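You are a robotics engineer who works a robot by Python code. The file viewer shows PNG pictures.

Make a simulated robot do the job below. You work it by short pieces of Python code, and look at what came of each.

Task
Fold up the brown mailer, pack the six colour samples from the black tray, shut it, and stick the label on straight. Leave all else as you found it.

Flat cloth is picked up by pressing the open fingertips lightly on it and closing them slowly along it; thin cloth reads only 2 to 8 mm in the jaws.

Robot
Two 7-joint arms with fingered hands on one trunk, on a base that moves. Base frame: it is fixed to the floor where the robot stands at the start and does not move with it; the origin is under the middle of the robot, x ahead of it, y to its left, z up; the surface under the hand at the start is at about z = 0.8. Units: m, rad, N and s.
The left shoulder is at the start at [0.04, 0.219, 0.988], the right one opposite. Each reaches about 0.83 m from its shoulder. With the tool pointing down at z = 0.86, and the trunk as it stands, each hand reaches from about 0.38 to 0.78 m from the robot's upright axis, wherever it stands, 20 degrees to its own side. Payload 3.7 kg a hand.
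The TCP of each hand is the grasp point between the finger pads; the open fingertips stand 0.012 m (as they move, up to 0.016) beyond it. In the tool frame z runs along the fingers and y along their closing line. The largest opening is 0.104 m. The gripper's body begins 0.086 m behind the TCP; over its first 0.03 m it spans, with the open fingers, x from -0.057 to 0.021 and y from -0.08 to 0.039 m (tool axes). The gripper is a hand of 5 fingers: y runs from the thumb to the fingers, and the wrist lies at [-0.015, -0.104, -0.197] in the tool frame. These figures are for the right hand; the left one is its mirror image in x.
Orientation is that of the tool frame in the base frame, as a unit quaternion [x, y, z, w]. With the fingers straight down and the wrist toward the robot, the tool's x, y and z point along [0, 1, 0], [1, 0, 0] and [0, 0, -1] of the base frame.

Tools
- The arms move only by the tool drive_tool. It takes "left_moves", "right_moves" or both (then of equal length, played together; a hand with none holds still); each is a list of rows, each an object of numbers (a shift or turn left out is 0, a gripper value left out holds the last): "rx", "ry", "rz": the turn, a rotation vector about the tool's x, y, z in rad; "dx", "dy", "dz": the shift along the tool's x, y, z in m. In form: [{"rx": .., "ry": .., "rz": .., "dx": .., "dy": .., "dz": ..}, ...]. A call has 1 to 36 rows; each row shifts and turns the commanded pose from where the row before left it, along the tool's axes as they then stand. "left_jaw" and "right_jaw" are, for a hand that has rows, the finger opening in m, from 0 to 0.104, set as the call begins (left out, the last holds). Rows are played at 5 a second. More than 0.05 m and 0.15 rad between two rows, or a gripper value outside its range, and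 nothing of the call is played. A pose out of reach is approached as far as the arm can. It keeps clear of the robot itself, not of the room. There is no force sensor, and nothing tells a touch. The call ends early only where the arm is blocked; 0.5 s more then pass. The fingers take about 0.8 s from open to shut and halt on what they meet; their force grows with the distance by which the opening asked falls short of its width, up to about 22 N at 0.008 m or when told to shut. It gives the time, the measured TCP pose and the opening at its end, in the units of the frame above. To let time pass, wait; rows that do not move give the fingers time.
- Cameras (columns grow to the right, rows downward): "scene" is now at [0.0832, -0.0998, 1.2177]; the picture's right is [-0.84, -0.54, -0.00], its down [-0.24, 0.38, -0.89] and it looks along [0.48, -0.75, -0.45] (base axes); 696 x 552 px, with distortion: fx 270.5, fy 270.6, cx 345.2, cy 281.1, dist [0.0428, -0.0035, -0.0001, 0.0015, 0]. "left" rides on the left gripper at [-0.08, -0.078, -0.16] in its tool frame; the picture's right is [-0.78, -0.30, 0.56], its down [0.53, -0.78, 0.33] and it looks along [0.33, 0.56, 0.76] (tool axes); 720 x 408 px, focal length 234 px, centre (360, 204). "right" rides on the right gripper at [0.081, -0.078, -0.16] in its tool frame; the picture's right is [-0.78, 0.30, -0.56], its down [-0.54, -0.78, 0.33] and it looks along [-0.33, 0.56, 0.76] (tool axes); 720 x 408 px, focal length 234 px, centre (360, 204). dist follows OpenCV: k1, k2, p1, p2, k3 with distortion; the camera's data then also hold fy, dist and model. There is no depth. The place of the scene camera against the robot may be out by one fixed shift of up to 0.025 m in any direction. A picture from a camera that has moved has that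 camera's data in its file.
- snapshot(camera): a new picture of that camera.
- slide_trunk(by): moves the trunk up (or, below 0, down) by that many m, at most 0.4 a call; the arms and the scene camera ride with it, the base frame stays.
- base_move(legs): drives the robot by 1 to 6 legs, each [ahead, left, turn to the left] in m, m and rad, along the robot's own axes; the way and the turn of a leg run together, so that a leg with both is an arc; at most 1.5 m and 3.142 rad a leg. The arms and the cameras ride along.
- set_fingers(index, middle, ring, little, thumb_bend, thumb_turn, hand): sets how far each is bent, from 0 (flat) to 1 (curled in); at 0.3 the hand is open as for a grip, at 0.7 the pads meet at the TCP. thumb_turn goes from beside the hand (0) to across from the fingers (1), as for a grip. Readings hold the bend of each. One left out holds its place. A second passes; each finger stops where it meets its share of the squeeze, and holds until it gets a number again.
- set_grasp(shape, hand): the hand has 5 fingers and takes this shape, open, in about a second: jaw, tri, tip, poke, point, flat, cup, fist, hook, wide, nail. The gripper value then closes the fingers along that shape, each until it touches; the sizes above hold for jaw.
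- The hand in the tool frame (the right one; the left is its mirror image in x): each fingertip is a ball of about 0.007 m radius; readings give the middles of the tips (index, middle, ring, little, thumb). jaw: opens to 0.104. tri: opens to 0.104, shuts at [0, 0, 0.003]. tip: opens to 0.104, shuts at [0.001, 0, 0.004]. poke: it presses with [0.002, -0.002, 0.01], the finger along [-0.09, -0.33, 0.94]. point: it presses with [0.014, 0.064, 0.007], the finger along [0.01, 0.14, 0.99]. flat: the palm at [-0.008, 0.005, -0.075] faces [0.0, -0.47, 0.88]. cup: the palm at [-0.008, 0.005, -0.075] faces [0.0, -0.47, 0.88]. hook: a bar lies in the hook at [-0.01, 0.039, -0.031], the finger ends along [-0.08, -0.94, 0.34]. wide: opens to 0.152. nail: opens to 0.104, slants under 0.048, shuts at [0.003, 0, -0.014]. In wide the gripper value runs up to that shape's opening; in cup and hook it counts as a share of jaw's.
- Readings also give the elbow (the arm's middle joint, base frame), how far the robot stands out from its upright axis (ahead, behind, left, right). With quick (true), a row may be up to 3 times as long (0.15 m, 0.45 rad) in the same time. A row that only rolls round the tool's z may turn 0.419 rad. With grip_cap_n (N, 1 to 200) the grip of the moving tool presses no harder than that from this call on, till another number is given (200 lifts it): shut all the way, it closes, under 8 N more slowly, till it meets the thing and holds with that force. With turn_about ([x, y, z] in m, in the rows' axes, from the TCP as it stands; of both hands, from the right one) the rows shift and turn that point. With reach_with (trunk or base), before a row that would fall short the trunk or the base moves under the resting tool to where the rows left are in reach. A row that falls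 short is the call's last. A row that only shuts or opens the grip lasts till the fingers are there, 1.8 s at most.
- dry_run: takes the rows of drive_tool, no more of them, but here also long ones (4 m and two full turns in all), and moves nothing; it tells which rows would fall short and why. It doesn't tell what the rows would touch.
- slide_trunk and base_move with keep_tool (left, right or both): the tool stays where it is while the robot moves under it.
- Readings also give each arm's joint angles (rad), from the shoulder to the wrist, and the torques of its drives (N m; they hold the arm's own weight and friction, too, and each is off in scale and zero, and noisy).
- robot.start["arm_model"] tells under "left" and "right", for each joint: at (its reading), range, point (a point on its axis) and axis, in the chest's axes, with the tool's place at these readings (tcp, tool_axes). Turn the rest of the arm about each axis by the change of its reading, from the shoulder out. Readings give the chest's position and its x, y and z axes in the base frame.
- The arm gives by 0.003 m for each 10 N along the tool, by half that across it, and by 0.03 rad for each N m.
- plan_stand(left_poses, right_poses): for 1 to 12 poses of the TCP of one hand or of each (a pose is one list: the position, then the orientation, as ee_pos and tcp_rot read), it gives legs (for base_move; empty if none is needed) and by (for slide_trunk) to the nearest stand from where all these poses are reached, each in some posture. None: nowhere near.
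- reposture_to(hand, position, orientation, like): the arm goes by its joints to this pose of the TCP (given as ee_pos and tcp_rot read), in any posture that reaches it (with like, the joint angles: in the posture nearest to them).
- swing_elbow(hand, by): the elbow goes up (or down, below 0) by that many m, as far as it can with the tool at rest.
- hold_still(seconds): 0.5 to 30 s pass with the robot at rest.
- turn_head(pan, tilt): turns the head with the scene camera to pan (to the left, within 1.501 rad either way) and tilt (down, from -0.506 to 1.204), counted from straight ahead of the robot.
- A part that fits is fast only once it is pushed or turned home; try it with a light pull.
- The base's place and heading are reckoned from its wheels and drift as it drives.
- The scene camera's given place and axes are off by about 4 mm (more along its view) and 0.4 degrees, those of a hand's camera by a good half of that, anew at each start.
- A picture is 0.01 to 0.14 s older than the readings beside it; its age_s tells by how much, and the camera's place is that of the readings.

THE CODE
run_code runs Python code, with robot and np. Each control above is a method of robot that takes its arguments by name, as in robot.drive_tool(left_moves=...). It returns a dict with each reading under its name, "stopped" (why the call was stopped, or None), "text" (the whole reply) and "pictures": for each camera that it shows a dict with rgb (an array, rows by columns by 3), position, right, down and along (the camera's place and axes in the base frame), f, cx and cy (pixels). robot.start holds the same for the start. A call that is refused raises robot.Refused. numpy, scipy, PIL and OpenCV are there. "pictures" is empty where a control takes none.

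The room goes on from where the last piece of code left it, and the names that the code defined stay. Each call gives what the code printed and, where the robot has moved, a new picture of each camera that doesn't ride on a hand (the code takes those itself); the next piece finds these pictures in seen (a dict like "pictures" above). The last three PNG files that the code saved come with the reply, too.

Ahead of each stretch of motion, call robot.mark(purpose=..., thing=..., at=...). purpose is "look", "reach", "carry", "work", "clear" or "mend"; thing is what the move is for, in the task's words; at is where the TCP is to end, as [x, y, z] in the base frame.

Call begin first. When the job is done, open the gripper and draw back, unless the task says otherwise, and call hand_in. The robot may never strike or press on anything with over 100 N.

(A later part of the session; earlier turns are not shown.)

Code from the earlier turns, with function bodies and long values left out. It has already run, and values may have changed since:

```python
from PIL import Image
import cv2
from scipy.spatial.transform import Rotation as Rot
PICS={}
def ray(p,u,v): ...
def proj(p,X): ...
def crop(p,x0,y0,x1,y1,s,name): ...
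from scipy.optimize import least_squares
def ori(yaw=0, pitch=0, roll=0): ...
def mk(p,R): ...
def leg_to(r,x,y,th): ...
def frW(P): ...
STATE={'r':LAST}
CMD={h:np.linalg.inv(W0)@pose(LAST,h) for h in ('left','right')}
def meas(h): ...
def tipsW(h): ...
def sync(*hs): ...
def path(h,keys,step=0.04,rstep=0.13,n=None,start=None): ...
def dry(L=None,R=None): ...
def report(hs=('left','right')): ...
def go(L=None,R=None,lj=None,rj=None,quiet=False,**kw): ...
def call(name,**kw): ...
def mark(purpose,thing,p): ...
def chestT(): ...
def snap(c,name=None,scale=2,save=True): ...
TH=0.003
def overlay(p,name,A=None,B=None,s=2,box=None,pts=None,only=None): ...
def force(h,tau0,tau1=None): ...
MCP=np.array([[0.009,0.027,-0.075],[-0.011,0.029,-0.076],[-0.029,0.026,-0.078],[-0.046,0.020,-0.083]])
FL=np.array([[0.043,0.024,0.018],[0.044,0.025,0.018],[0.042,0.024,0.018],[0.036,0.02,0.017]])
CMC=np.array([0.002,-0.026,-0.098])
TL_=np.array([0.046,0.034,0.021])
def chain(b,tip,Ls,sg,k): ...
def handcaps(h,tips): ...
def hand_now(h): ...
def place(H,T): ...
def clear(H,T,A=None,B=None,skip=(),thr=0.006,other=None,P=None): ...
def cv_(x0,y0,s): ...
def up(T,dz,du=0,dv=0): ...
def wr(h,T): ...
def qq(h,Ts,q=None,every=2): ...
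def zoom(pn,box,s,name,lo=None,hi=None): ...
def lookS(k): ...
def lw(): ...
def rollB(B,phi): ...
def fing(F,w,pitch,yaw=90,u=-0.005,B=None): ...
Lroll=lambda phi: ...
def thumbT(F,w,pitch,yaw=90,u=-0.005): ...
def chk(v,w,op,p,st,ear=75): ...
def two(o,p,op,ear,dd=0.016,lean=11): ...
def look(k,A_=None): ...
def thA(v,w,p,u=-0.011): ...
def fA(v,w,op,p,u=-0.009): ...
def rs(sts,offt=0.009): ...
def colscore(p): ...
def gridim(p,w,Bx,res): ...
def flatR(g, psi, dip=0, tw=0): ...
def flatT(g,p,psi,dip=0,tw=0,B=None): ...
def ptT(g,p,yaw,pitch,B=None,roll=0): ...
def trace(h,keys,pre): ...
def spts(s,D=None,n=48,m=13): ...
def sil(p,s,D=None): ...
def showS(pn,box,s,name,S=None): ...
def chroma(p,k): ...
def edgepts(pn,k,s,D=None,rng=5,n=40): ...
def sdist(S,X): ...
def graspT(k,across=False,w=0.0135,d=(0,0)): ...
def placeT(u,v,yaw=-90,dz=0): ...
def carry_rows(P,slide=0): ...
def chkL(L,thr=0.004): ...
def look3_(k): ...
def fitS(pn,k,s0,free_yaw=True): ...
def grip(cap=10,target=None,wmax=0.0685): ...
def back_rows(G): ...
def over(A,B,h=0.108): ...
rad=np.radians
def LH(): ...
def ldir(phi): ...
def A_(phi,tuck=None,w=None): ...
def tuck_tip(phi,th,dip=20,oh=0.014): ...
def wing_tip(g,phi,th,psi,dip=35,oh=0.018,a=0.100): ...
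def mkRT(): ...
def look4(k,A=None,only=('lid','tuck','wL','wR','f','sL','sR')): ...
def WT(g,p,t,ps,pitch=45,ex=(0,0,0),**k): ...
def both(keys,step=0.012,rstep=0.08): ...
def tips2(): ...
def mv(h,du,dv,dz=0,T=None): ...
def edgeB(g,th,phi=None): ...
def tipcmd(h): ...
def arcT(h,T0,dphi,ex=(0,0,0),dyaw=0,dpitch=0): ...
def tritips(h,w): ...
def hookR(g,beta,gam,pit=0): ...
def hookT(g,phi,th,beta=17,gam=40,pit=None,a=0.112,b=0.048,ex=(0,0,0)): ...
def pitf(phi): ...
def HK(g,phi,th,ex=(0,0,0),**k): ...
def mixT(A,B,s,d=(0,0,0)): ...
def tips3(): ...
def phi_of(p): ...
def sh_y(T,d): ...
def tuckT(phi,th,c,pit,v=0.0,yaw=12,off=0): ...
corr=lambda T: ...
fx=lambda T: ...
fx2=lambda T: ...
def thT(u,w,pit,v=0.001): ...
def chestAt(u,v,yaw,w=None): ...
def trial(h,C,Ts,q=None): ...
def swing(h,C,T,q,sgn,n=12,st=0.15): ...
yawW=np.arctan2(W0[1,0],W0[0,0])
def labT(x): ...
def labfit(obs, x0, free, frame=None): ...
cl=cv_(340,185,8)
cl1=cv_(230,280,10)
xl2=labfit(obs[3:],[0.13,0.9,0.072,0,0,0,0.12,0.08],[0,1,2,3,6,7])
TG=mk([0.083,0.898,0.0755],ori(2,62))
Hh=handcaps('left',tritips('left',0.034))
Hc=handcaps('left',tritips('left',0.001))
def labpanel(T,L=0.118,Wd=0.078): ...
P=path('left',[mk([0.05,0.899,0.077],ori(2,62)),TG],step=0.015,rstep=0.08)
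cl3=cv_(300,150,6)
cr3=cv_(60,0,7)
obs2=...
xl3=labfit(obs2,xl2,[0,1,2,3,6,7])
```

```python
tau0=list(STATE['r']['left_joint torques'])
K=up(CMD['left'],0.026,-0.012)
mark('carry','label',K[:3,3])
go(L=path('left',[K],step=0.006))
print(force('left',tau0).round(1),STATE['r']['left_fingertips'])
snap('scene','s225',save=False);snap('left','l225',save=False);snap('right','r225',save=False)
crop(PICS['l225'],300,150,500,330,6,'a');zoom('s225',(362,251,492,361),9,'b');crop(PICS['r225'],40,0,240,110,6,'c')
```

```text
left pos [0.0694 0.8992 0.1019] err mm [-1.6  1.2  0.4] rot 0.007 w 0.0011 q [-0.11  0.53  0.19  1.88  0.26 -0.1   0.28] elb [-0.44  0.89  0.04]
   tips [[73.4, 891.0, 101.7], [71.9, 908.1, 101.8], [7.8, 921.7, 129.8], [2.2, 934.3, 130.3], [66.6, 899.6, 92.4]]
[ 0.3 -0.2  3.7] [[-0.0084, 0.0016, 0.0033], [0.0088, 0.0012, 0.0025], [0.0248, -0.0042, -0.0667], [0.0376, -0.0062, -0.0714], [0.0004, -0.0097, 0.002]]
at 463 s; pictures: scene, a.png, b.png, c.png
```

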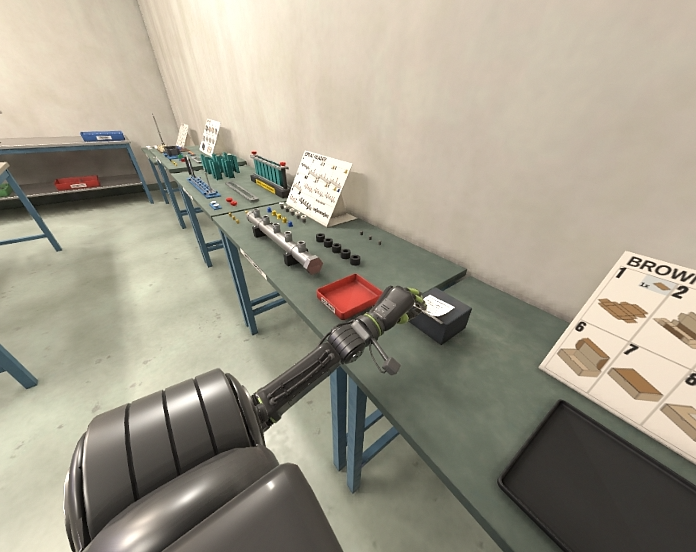

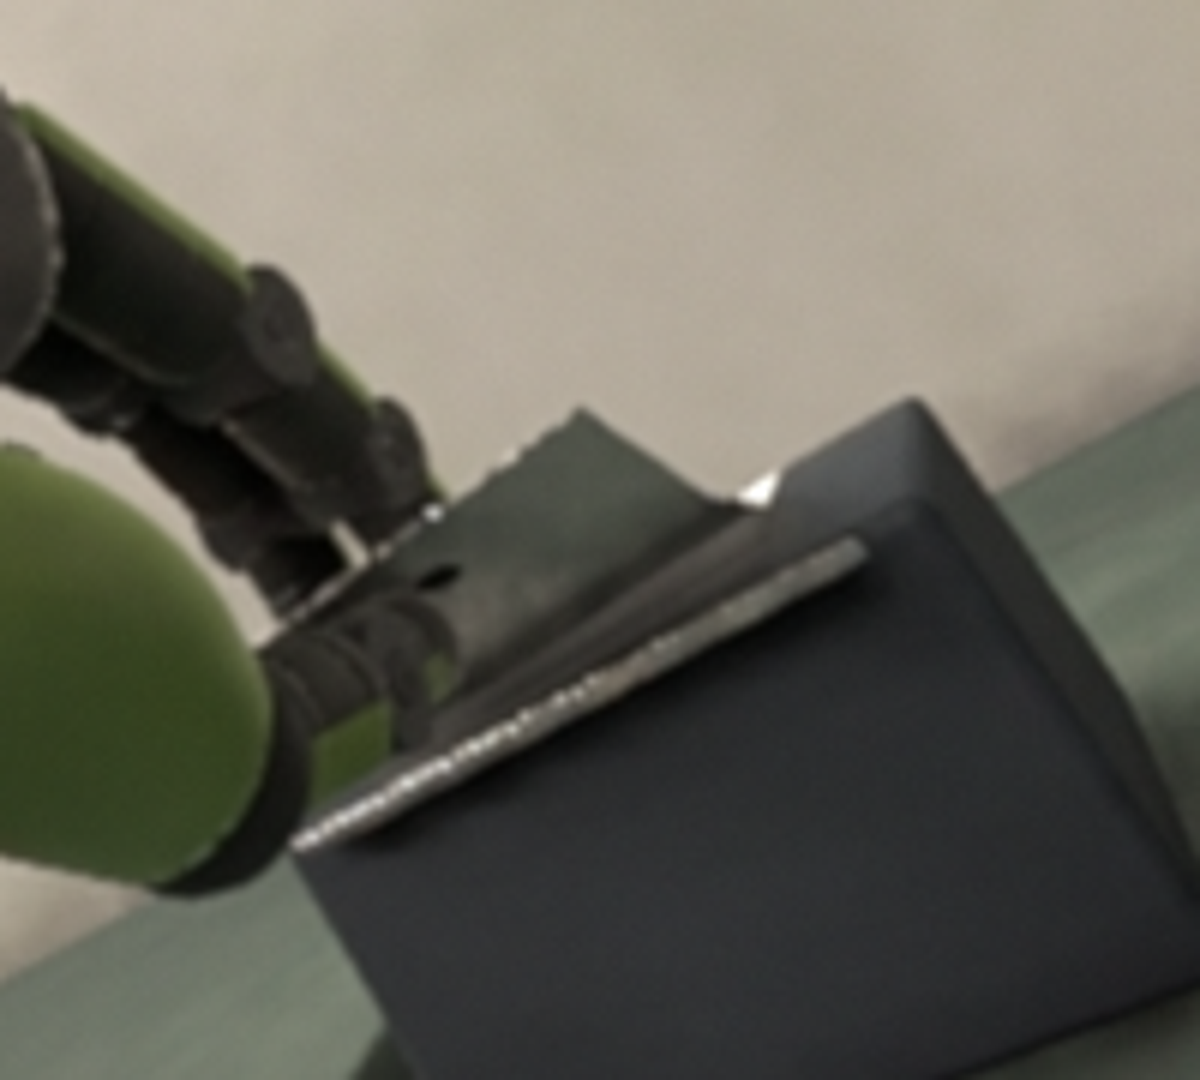

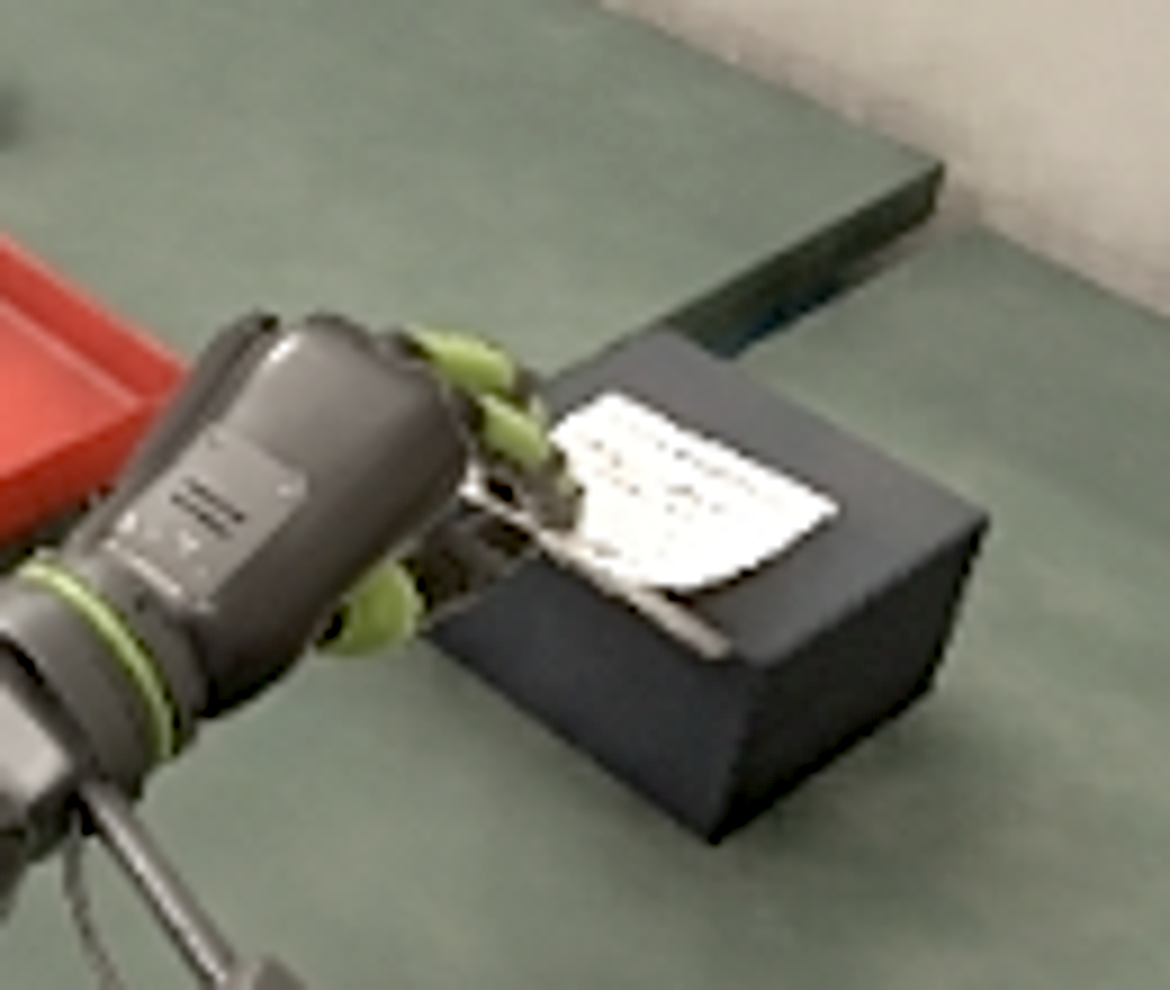

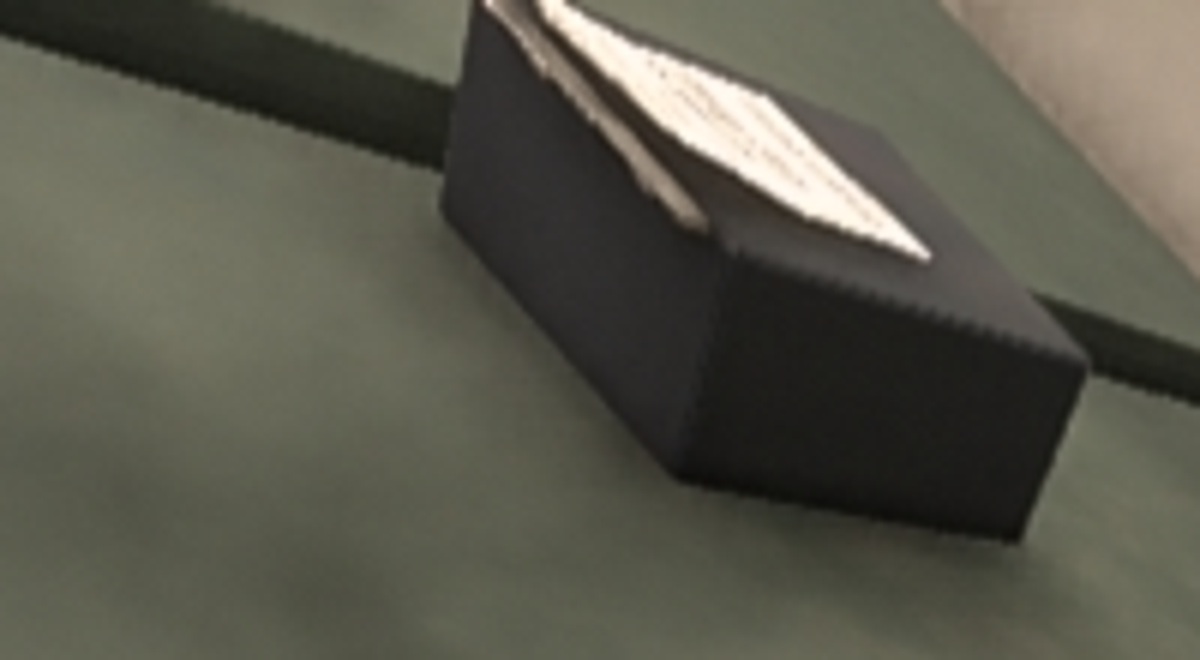

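```python
K1=mk([0.05,0.897,0.14],ori(2,65));K2=mk([0.0,0.88,0.18],ori(0,72))
P=path('left',[K1,K2],step=0.018,rstep=0.06)
r=dry(L=P)
mark('carry','label',K2[:3,3])
go(L=P)
print(STATE['r']['left_fingertips'])
p=snap('scene','s226',save=False);snap('left','l226',save=False);snap('right','r226',save=False)
u,v=proj(p,frW(np.array([0.04,0.88,0.15])))[0].astype(int);print(u,v)
crop(PICS['l226'],300,150,520,350,5,'a');zoom('s226',(u-65,v-55,u+65,v+55),9,'b');crop(PICS['r226'],0,0,360,204,4,'c')
```

```text
every row is in reach
left fingertips at the last pose, as now bent (base frame): [[0.595, 0.284, 0.984], [0.599, 0.3, 0.983], [0.537, 0.332, 0.999], [0.535, 0.345, 0.999], [0.592, 0.293, 0.973]]
left pos [-0.0011  0.8803  0.1823] err mm [-1.1  0.3  2.3] rot 0.004 w 0.0011 q [-0.32  0.5   0.36  2.18  0.29 -0.05  0.31] elb [-0.5   0.89  0.06]
   tips [[2.5, 871.9, 182.8], [2.7, 890.2, 182.5], [-65.8, 905.1, 199.0], [-70.9, 917.9, 198.6], [-2.2, 880.7, 172.5]]
[[-0.0084, 0.0016, 0.0033], [0.0099, 0.0013, 0.0035], [0.0248, -0.0042, -0.0667], [0.0376, -0.0062, -0.0714], [0.0004, -0.0097, 0.002]]
418 302
at 465 s; pictures: scene, a.png, b.png, c.png
```

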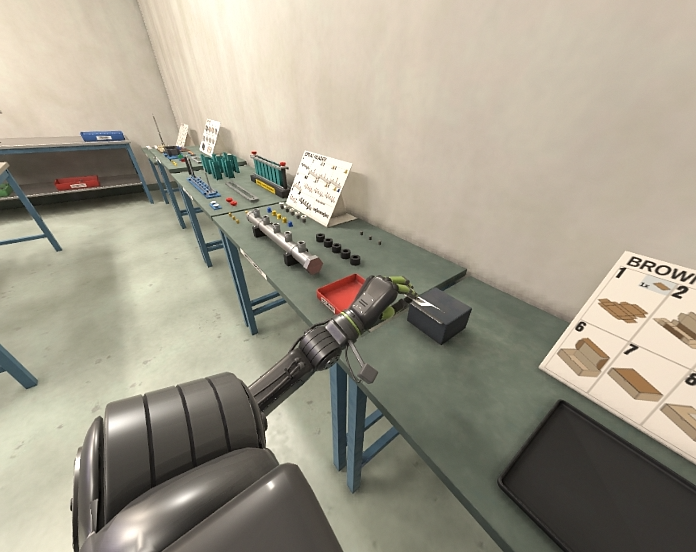

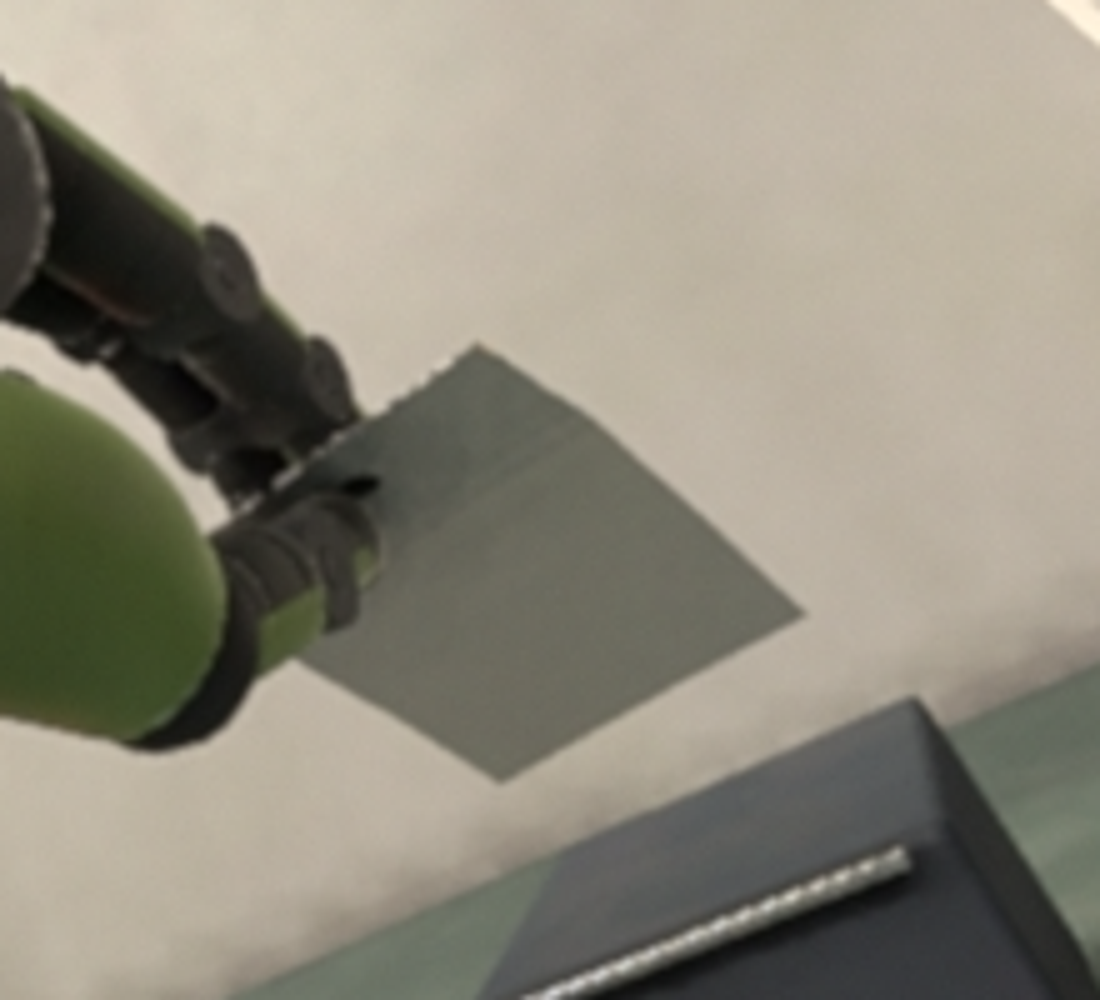

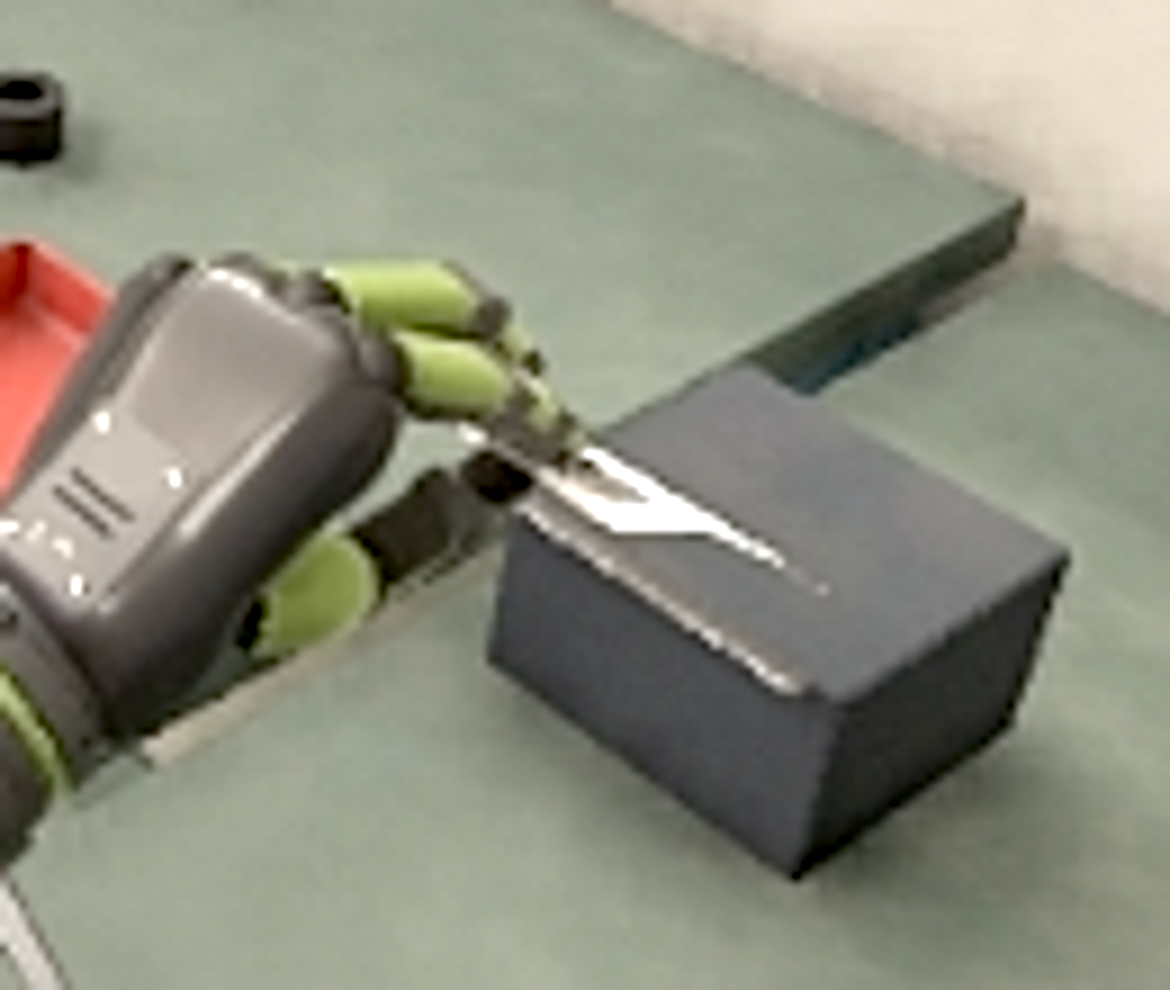

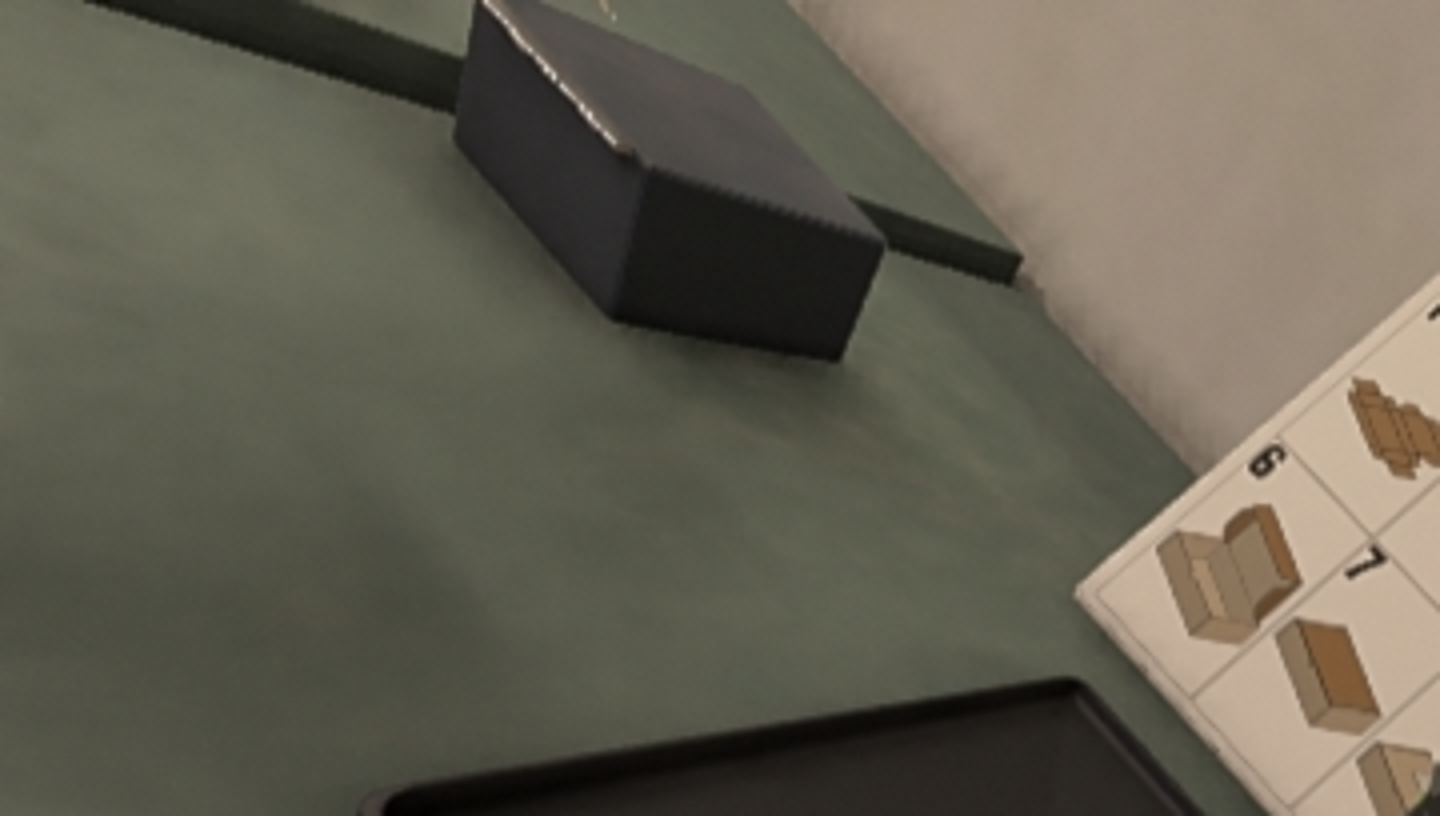

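```python
LLAB,WLAB,NS=0.1175,0.078,4
def labpts(x,n=None):
    # x: front-edge centre (3), yaw, pitch(down +), roll, bends(3, down +)  -> (NS+1,2,3) right/left edge points
    R=Rot.from_euler('ZYX',x[3:6],degrees=True).as_matrix();p=np.array(x[:3],float);a=0;out=[]
    for i in range(NS+1):
        out.append([p-R[:,1]*WLAB/2,p+R[:,1]*WLAB/2])
        if i<NS:
            if i>0:a+=x[5+i]
            p=p+R@np.array([np.cos(rad(a)),0,-np.sin(rad(a))])*LLAB/NS
    return np.array(out)
def labfit2(obs,x0,free,prior=()):
    x0=np.array(x0,float)
    def f(y):
        x=x0.copy();x[free]=y;Q=labpts(x);out=[]
        for n,k,px,py in obs:
            p=PICS[n];uv=np.array([px,py])/2-0.25
            if isinstance(k[0],tuple):
                o,dd=ray(p,*uv);nn=np.cross(frW(Q[k[0]])-o,frW(Q[k[1]])-o);out.append([dd@nn/np.linalg.norm(nn)*p['f']])
            else: out.append(proj(p,frW(Q[k]))[0]-uv)
        for g in prior:out.append(np.atleast_1d(g(x,Q)))
        return np.concatenate(out)
    s=least_squares(f,x0[free],x_scale=np.array([.002,.002,.002,1,1,1,1,1,1])[free]);x=x0.copy();x[free]=s.x
    print(x.round(4),'res',s.fun.round(1));return x
def labover(pn,x,name,box,s):
    im=np.array(crop(PICS[pn],*box,s,name));Q=labpts(x);p=PICS[pn]
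    for i in range(NS):
        uv=(proj(p,frW(np.array([Q[i,0],Q[i+1,0],Q[i+1,1],Q[i,1]])))+0.5-box[:2])*s
        cv2.polylines(im,[np.round(uv*8).astype(np.int32)],True,(255,0,255),1,cv2.LINE_AA,3)
    Image.fromarray(im).save(name+'.png')
def pinchprior(h='left'):
    t=tipsW(h);c=(t[0]+t[1])/4+t[4]/2
    def g(x,Q):
        R=Rot.from_euler('ZYX',x[3:6],degrees=True).as_matrix();return (c-x[:3])@R[:,2]*1000
    return g
c5=cv_(300,150,5);cs=cv_(353,247,9)
obs=[('l226',(0,0),*c5(478,343)),('l226',(1,0),*c5(585,412)),('l226',(4,0),*c5(806,613)),('l226',(4,1),*c5(501,782)),('l226',((0,0),(0,1)),*c5(262,503)),('l226',((2,1),(3,1)),*c5(305,661)),('l226',((2,0),(3,0)),*c5(720,531)),('s226',(0,0),*cs(612,533)),('s226',(4,0),*cs(828,592))]
xh=labfit2(obs,[-0.012,0.88,0.18,0,20,0,10,5,2],list(range(9)),prior=[pinchprior(),lambda x,Q:(x[7]-x[6]*0.45)*0.3,lambda x,Q:(x[8]-x[6]*0.12)*0.3])
Q=labpts(xh);print(Q.mean(1).round(4));Tm=meas('left');print(((Q.mean(1)-Tm[:3,3])@Tm[:3,:3]).round(4))
labover('l226',xh,'a',(300,150,520,350),5)
for (bu,bv,by) in ((-0.50,-0.06,0),(-0.52,-0.12,0),(-0.55,-0.12,0),(-0.55,-0.06,0),(-0.52,-0.18,0)):
    C=chestAt(bu,bv,by);T0=C@np.linalg.inv(chestT())@CMD['left']
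    for pit in (72,82):
        T=mk([0.0,0.034,0.095],ori(0,pit))
        q,e,m,el=trial('left',C,path('left',[mk([0.01,0.034,0.17],ori(0,72)),T],start=T0))
        print((bu,bv,by),pit,q.round(2),round(e,4),round(m,2),el.round(2))
    T0=C@np.linalg.inv(chestT())@CMD['right']
    q,e,m,el=trial('right',C,path('right',[mk([0.085,0.02,0.09],ori(50,25))],start=T0));print('    R',q.round(2),round(e,4),round(m,2),el.round(2))
```

```text
[-0.0106  0.8794  0.1853 -2.2152 26.8862 -3.6757  4.3594  5.6714  1.3908] res [ 1.5 -0.  -1.   0.1  0.2 -0.5 -0.  -0.2 -0.1 -1.7 -0.  -1.6  1.   0.8
  1.3 -2.   1.1  0.3]
[[-0.0106  0.8794  0.1853]
 [ 0.0156  0.8784  0.1721]
 [ 0.0407  0.8773  0.1568]
 [ 0.0641  0.876   0.1392]
 [ 0.0872  0.8748  0.121 ]]
[[-0.0009 -0.     -0.01  ]
 [-0.0019 -0.0046  0.019 ]
 [-0.003  -0.0113  0.0476]
 [-0.0043 -0.0208  0.0754]
 [-0.0056 -0.031   0.1029]]
(-0.5, -0.06, 0) 72 [-0.23 -0.32 -0.15  1.96 -0.27  0.15 -0.08] 0.0 0.09 [-0.51  0.06  0.02]
(-0.5, -0.06, 0) 82 [-0.21 -0.3  -0.12  1.82 -0.25  0.44 -0.08] 0.0001 0.1 [-0.5   0.06  0.02]
    R [ 1.68  0.31 -2.05  1.48  0.47 -0.22  1.36] 0.0001 0.52 [-0.15 -0.36  0.34]
(-0.52, -0.12, 0) 72 [-0.15 -0.15 -0.06  1.96 -0.16  0.09 -0.01] 0.0 0.25 [-0.51  0.05  0.01]
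(-0.52, -0.12, 0) 82 [-0.14 -0.15 -0.04  1.82 -0.15  0.39 -0.01] 0.0001 0.25 [-0.5   0.05  0.  ]
    R [ 1.68  0.1  -2.09  1.26  0.59 -0.18  1.36] 0.0 0.47 [-0.16 -0.35  0.35]
(-0.55, -0.12, 0) 72 [-0.06 -0.15 -0.05  1.87 -0.16  0.08 -0.  ] 0.0 0.25 [-0.51  0.05  0.  ]
(-0.55, -0.12, 0) 82 [-0.04 -0.15 -0.02  1.73 -0.15  0.39 -0.  ] 0.0001 0.25 [-0.5   0.05  0.  ]
    R [ 1.71  0.   -2.22  1.08  0.71 -0.03  1.36] 0.0 0.34 [-0.2  -0.32  0.35]
(-0.55, -0.06, 0) 72 [-0.07 -0.32 -0.1   1.82 -0.27  0.13 -0.07] 0.0 0.08 [-0.51  0.06  0.02]
(-0.55, -0.06, 0) 82 [-0.04 -0.31 -0.06  1.67 -0.25  0.43 -0.07] 0.0001 0.09 [-0.5   0.06  0.02]
    R [ 1.72  0.18 -2.19  1.21  0.62 -0.02  1.34] 0.0 0.38 [-0.2  -0.32  0.35]
(-0.52, -0.18, 0) 72 [-0.15  0.02  0.01  1.98 -0.04  0.07  0.06] 0.0 0.42 [-0.51  0.05  0.  ]
(-0.52, -0.18, 0) 82 [-0.13  0.    0.02  1.83 -0.05  0.38  0.06] 0.0001 0.41 [-0.5   0.04  0.  ]
    R [ 1.68 -0.1  -2.14  1.08  0.72 -0.16  1.34] 0.0 0.3 [-0.17 -0.35  0.34]
at 465 s; pictures: a.png
```

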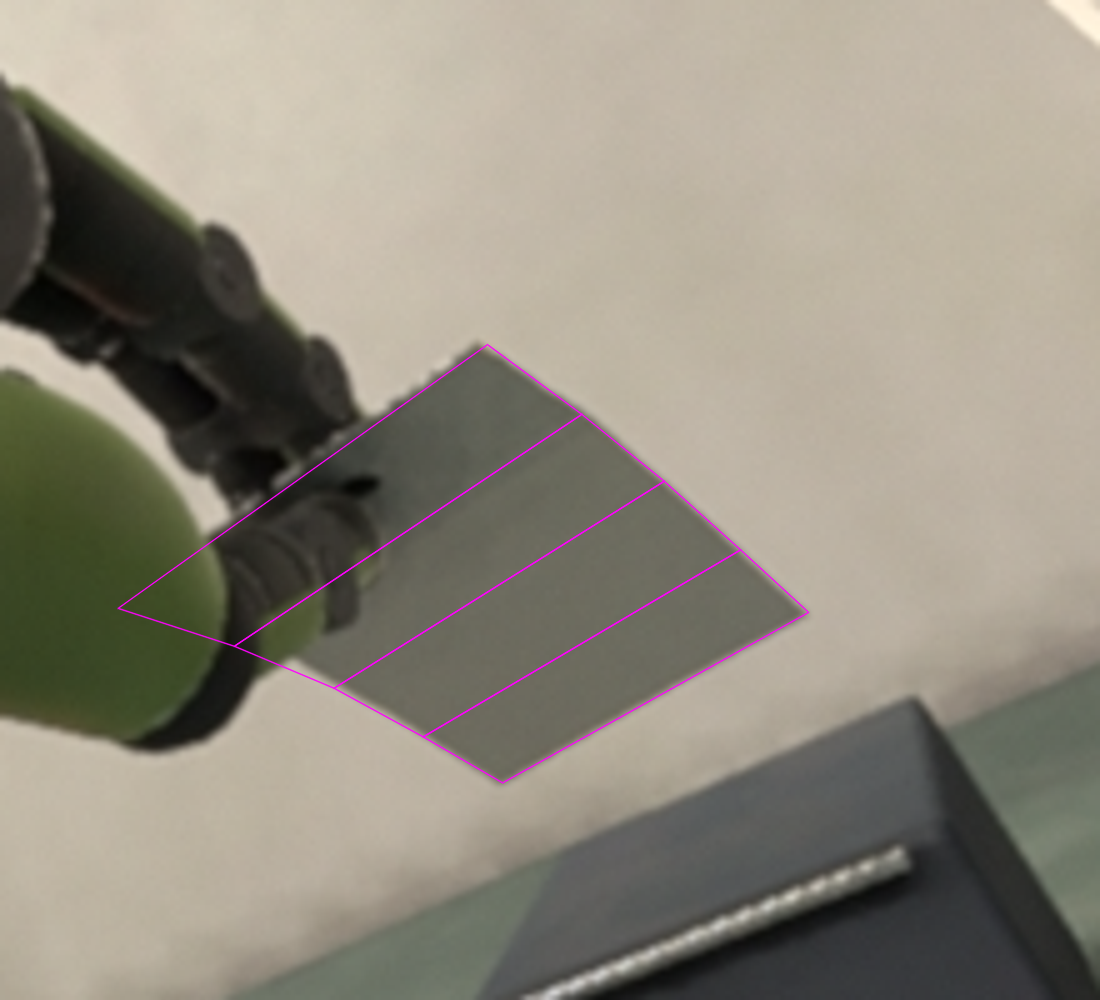

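```python
Cb=chestAt(-0.52,-0.15,0);E=chestT()@np.linalg.inv(Cb)
LHV=mk([-0.005,0.045,0.18],ori(2,72));RHV=mk([0.05,-0.12,0.17],ori(50,20))
RPR=mk([0.088,0.028,0.088],ori(60,15))
PL=path('left',[E@LHV],step=0.025,rstep=0.08);PR=path('right',[E@RHV],step=0.03,rstep=0.1)
PL2=path('left',[E@mk([0.02,0.034,0.135],ori(2,72)),E@mk([0.0,0.034,0.097],ori(2,78))],start=E@LHV,step=0.02)
PR2=path('right',[E@up(RPR,0.03),E@RPR],start=E@RHV,step=0.03)
n=max(len(PL),len(PR));PL=path('left',[E@LHV],n=n);PR=path('right',[E@RHV],n=n)
r=dry(PL+PL2,PR+PR2)
qq('left',PL+PL2,every=3);qq('right',PR+PR2,every=3)
HLc=hand_now('left');HRc=handcaps('right',tritips('right',0.0))
print(clear(HRc,RPR,A_(0,90,89),thr=0.01,other=(HLc,mk([0.0,0.034,0.097],ori(2,78)))))
Y=place(HLc,mk([0.0,0.034,0.097],ori(2,78)));X_=place(HRc,RPR);D=np.linalg.norm(X_[:,None]-Y[None],axis=2)-HRc[2][:,None]-HLc[2][None];print(D.min())
print(clear(HLc,mk([0.0,0.034,0.097],ori(2,78)),A_(0,90,89),thr=0.025))
print((E@LHV)[:3,3],(E@RHV)[:3,3])
```

```text
every row is in reach
left fingertips at the last pose, as now bent (base frame): [[0.599, 0.095, 0.901], [0.603, 0.111, 0.899], [0.538, 0.141, 0.909], [0.536, 0.154, 0.908], [0.597, 0.103, 0.889]]
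right fingertips at the last pose, as now bent (base frame): [[0.698, 0.104, 0.894], [0.711, 0.092, 0.894], [0.685, 0.042, 0.94], [0.691, 0.032, 0.947], [0.66, 0.051, 0.877]]
0 [0.006 0.858 0.18 ] wd 0.315 [-0.27  0.43  0.3   2.2   0.24 -0.1   0.27]  margin 0.31
3 [0.022 0.794 0.18 ] wd 0.303 [-0.16  0.22  0.15  2.24  0.1  -0.2   0.16]  margin 0.27
6 [0.039 0.73  0.18 ] wd 0.307 [-0.09 -0.    0.01  2.23 -0.06 -0.24  0.05]  margin 0.29
9 [0.067 0.699 0.149] wd 0.348 [-0.05 -0.11 -0.02  2.06 -0.13 -0.12  0.01]  margin 0.29
12 [0.05  0.697 0.097] wd 0.389 [-0.15 -0.12 -0.    1.9  -0.13  0.26  0.01]  margin 0.28
0 [0.002 0.407 0.173] wd 0.289 [ 1.94  0.99 -2.04  2.29  0.53 -0.7   1.36]  margin 0.22
3 [0.044 0.465 0.172] wd 0.354 [ 1.95  0.75 -2.06  2.04  0.68 -0.52  1.26]  margin 0.47
6 [0.086 0.524 0.17 ] wd 0.425 [ 2.03  0.47 -2.21  1.74  0.96 -0.23  1.1 ]  margin 0.36
9 [0.114 0.599 0.167] wd 0.491 [ 2.17  0.01 -2.57  1.41  1.09  0.17  1.33]  margin 0.0
12 [0.134 0.678 0.141] wd 0.556 [ 1.98 -0.22 -2.57  0.99  0.46  0.33  2.  ]  margin 0.0
14 [0.138 0.691 0.088] wd 0.572 [ 1.82 -0.26 -2.55  0.86  0.38  0.32  1.99]  margin 0.01
{'i2-lid': 3, 'm2-lid': 3, 't2-lid': 0}
0.05998011961693032
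{'r1-f': 20, 'r2-f': 21, 'l1-f': 25, 't0-f': 19, 't1-f': 5, 't2-f': 13, 'i2-lid': 14, 'm2-lid': 14, 'r1-lid': 25, 't1-lid': 2, 't2-lid': 4, 'r1-tuck': 25, 't1-tuck': 4, 't2-tuck': 8}
[0.0445 0.7081 0.1797] [0.0999 0.5432 0.1697]
at 465 s; pictures: scene
```

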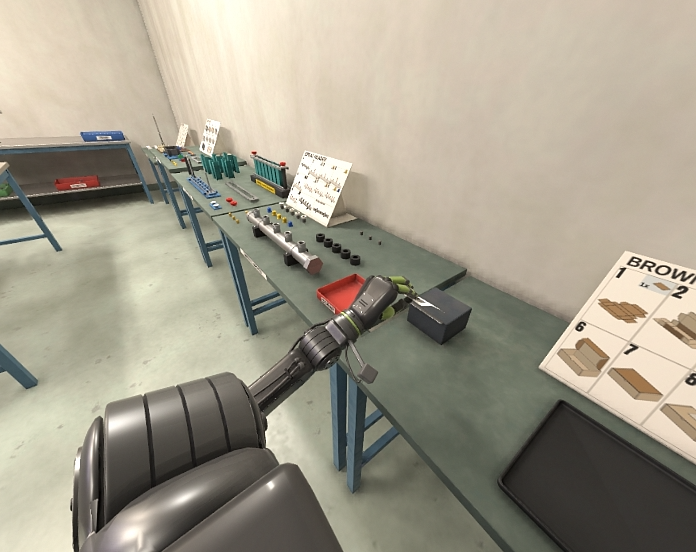

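```python
Cb=chestAt(-0.505,-0.14,0);E=chestT()@np.linalg.inv(Cb)
LHV=mk([-0.005,0.05,0.18],ori(2,72));RHV=mk([0.05,-0.125,0.165],ori(42,28))
n=8;PL=path('left',[E@LHV],n=n);PR=path('right',[E@RHV],n=n)
mark('carry','label',LHV[:3,3])
go(PL,PR,rj=0.0)
print(STATE['r']['stands out'],STATE['r']['left_fingertips'])
snap('left','l227',save=False);snap('right','r227');crop(PICS['l227'],300,150,520,350,4,'a')
```

```text
left pos [0.0289 0.7031 0.1804] err mm [-0.6  0.1  0.7] rot 0.006 w 0.0 q [-0.12 -0.07 -0.04  2.26 -0.14 -0.24  0.04] elb [-0.45  0.71  0.  ]
   tips [[34.3, 694.9, 181.4], [33.0, 711.4, 180.6], [-36.6, 725.6, 197.4], [-42.1, 738.2, 197.0], [27.8, 703.6, 170.6]]
right pos [0.0849 0.5252 0.1607] err mm [-0.  -2.9 -4. ] rot 0.002 w 0.0 q [ 1.81  0.58 -1.97  1.84  0.48 -0.46  1.4 ] elb [-0.16  0.14  0.38]
   tips [[83.5, 534.3, 157.7], [94.8, 521.2, 158.7], [77.6, 484.3, 207.2], [81.9, 474.7, 213.0], [83.1, 523.7, 157.5]]
[0.593, 0.37, 0.276, 0.449] [[-0.0084, 0.0026, 0.0045], [0.0081, 0.0015, 0.0041], [0.0248, -0.0042, -0.0667], [0.0376, -0.0062, -0.0714], [0.0004, -0.0097, 0.002]]
at 467 s; pictures: scene, r227.png, a.png
```

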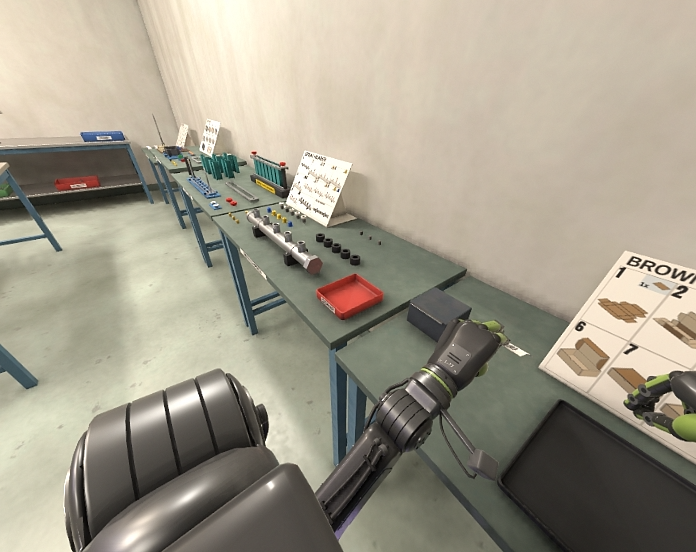

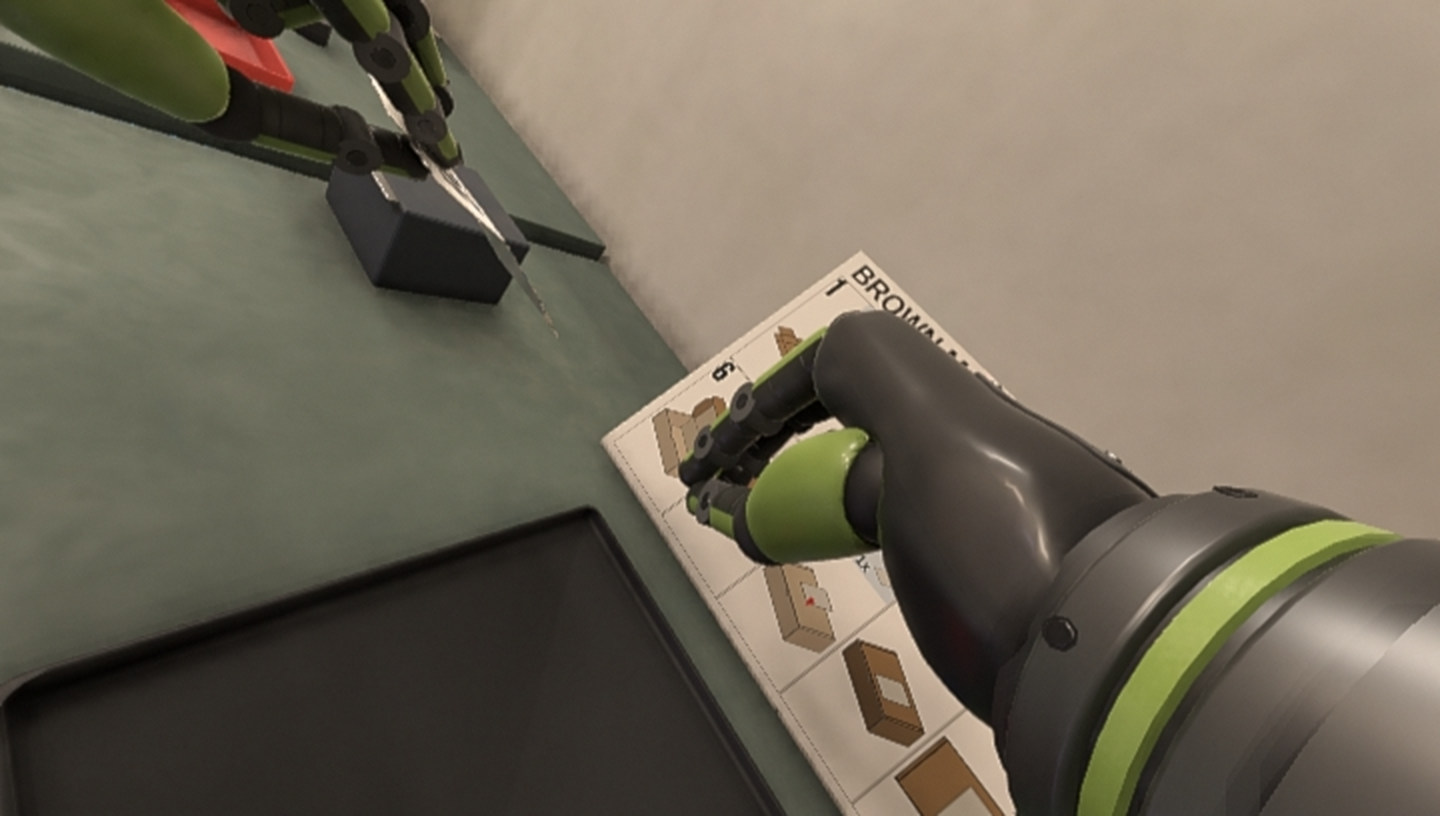

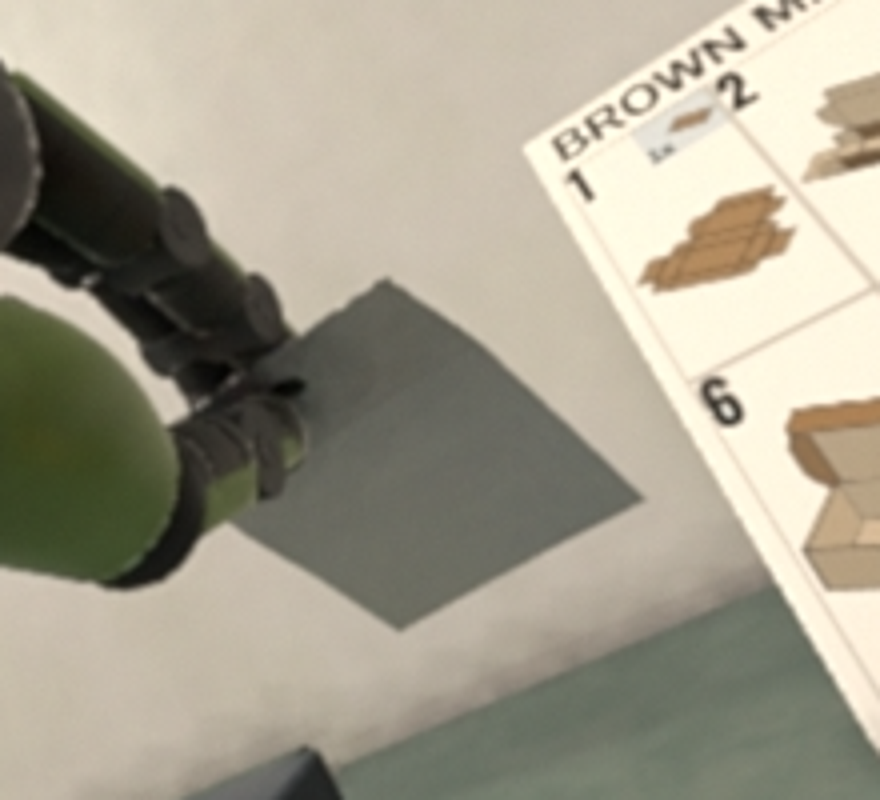

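```python
tb=frW(np.array([-0.505,-0.14,0]))
leg=leg_to(STATE['r'],tb[0],tb[1],yawW+rad(0));print(leg)
mark('carry','label',LHV[:3,3])
r=call('base_move',legs=[leg])
r=call('turn_head',pan=0.25,tilt=0.75);sync()
print(r['robot x, y, heading'],chestT().round(3));print(meas('left')[:3,3],meas('right')[:3,3],r['left_fingertips'])
snap('left','l228',save=False);snap('right','r228',save=False);p=snap('scene','s228',save=False)
u,v=proj(p,frW(np.array([0.047,0.034,0.075])))[0].astype(int);print(u,v)
SB=(u-110,v-85,u+110,v+85)
overlay(PICS['l228'],'a',s=2,only=('lid','f','sL','sR'));overlay(PICS['r228'],'b',s=2,only=('lid','f','sL','sR'));overlay(p,'c',s=6,box=SB,only=('lid','f','sL','sR'))
```

```text
[-0.03652920650299574, -0.649824765584738, -0.003450682868755356]
STOPPED stopped in leg 1: the robot was blocked (the scanner: something stands in the base's way); the commanded pose is now the measured one
[-0.0938, -0.3969, -0.244] [[ 1.     0.     0.001 -0.495]
 [-0.     1.    -0.     0.043]
 [-0.001  0.     1.     0.318]
 [ 0.     0.     0.     1.   ]]
[0.0023 0.2334 0.1805] [0.0592 0.0542 0.1606] [[-0.0084, 0.0026, 0.0045], [0.0098, -0.0004, 0.0046], [0.0248, -0.0042, -0.0667], [0.0376, -0.0062, -0.0714], [0.0003, -0.0102, 0.0015]]
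399 303
at 476 s; pictures: scene, a.png, b.png, c.png
```

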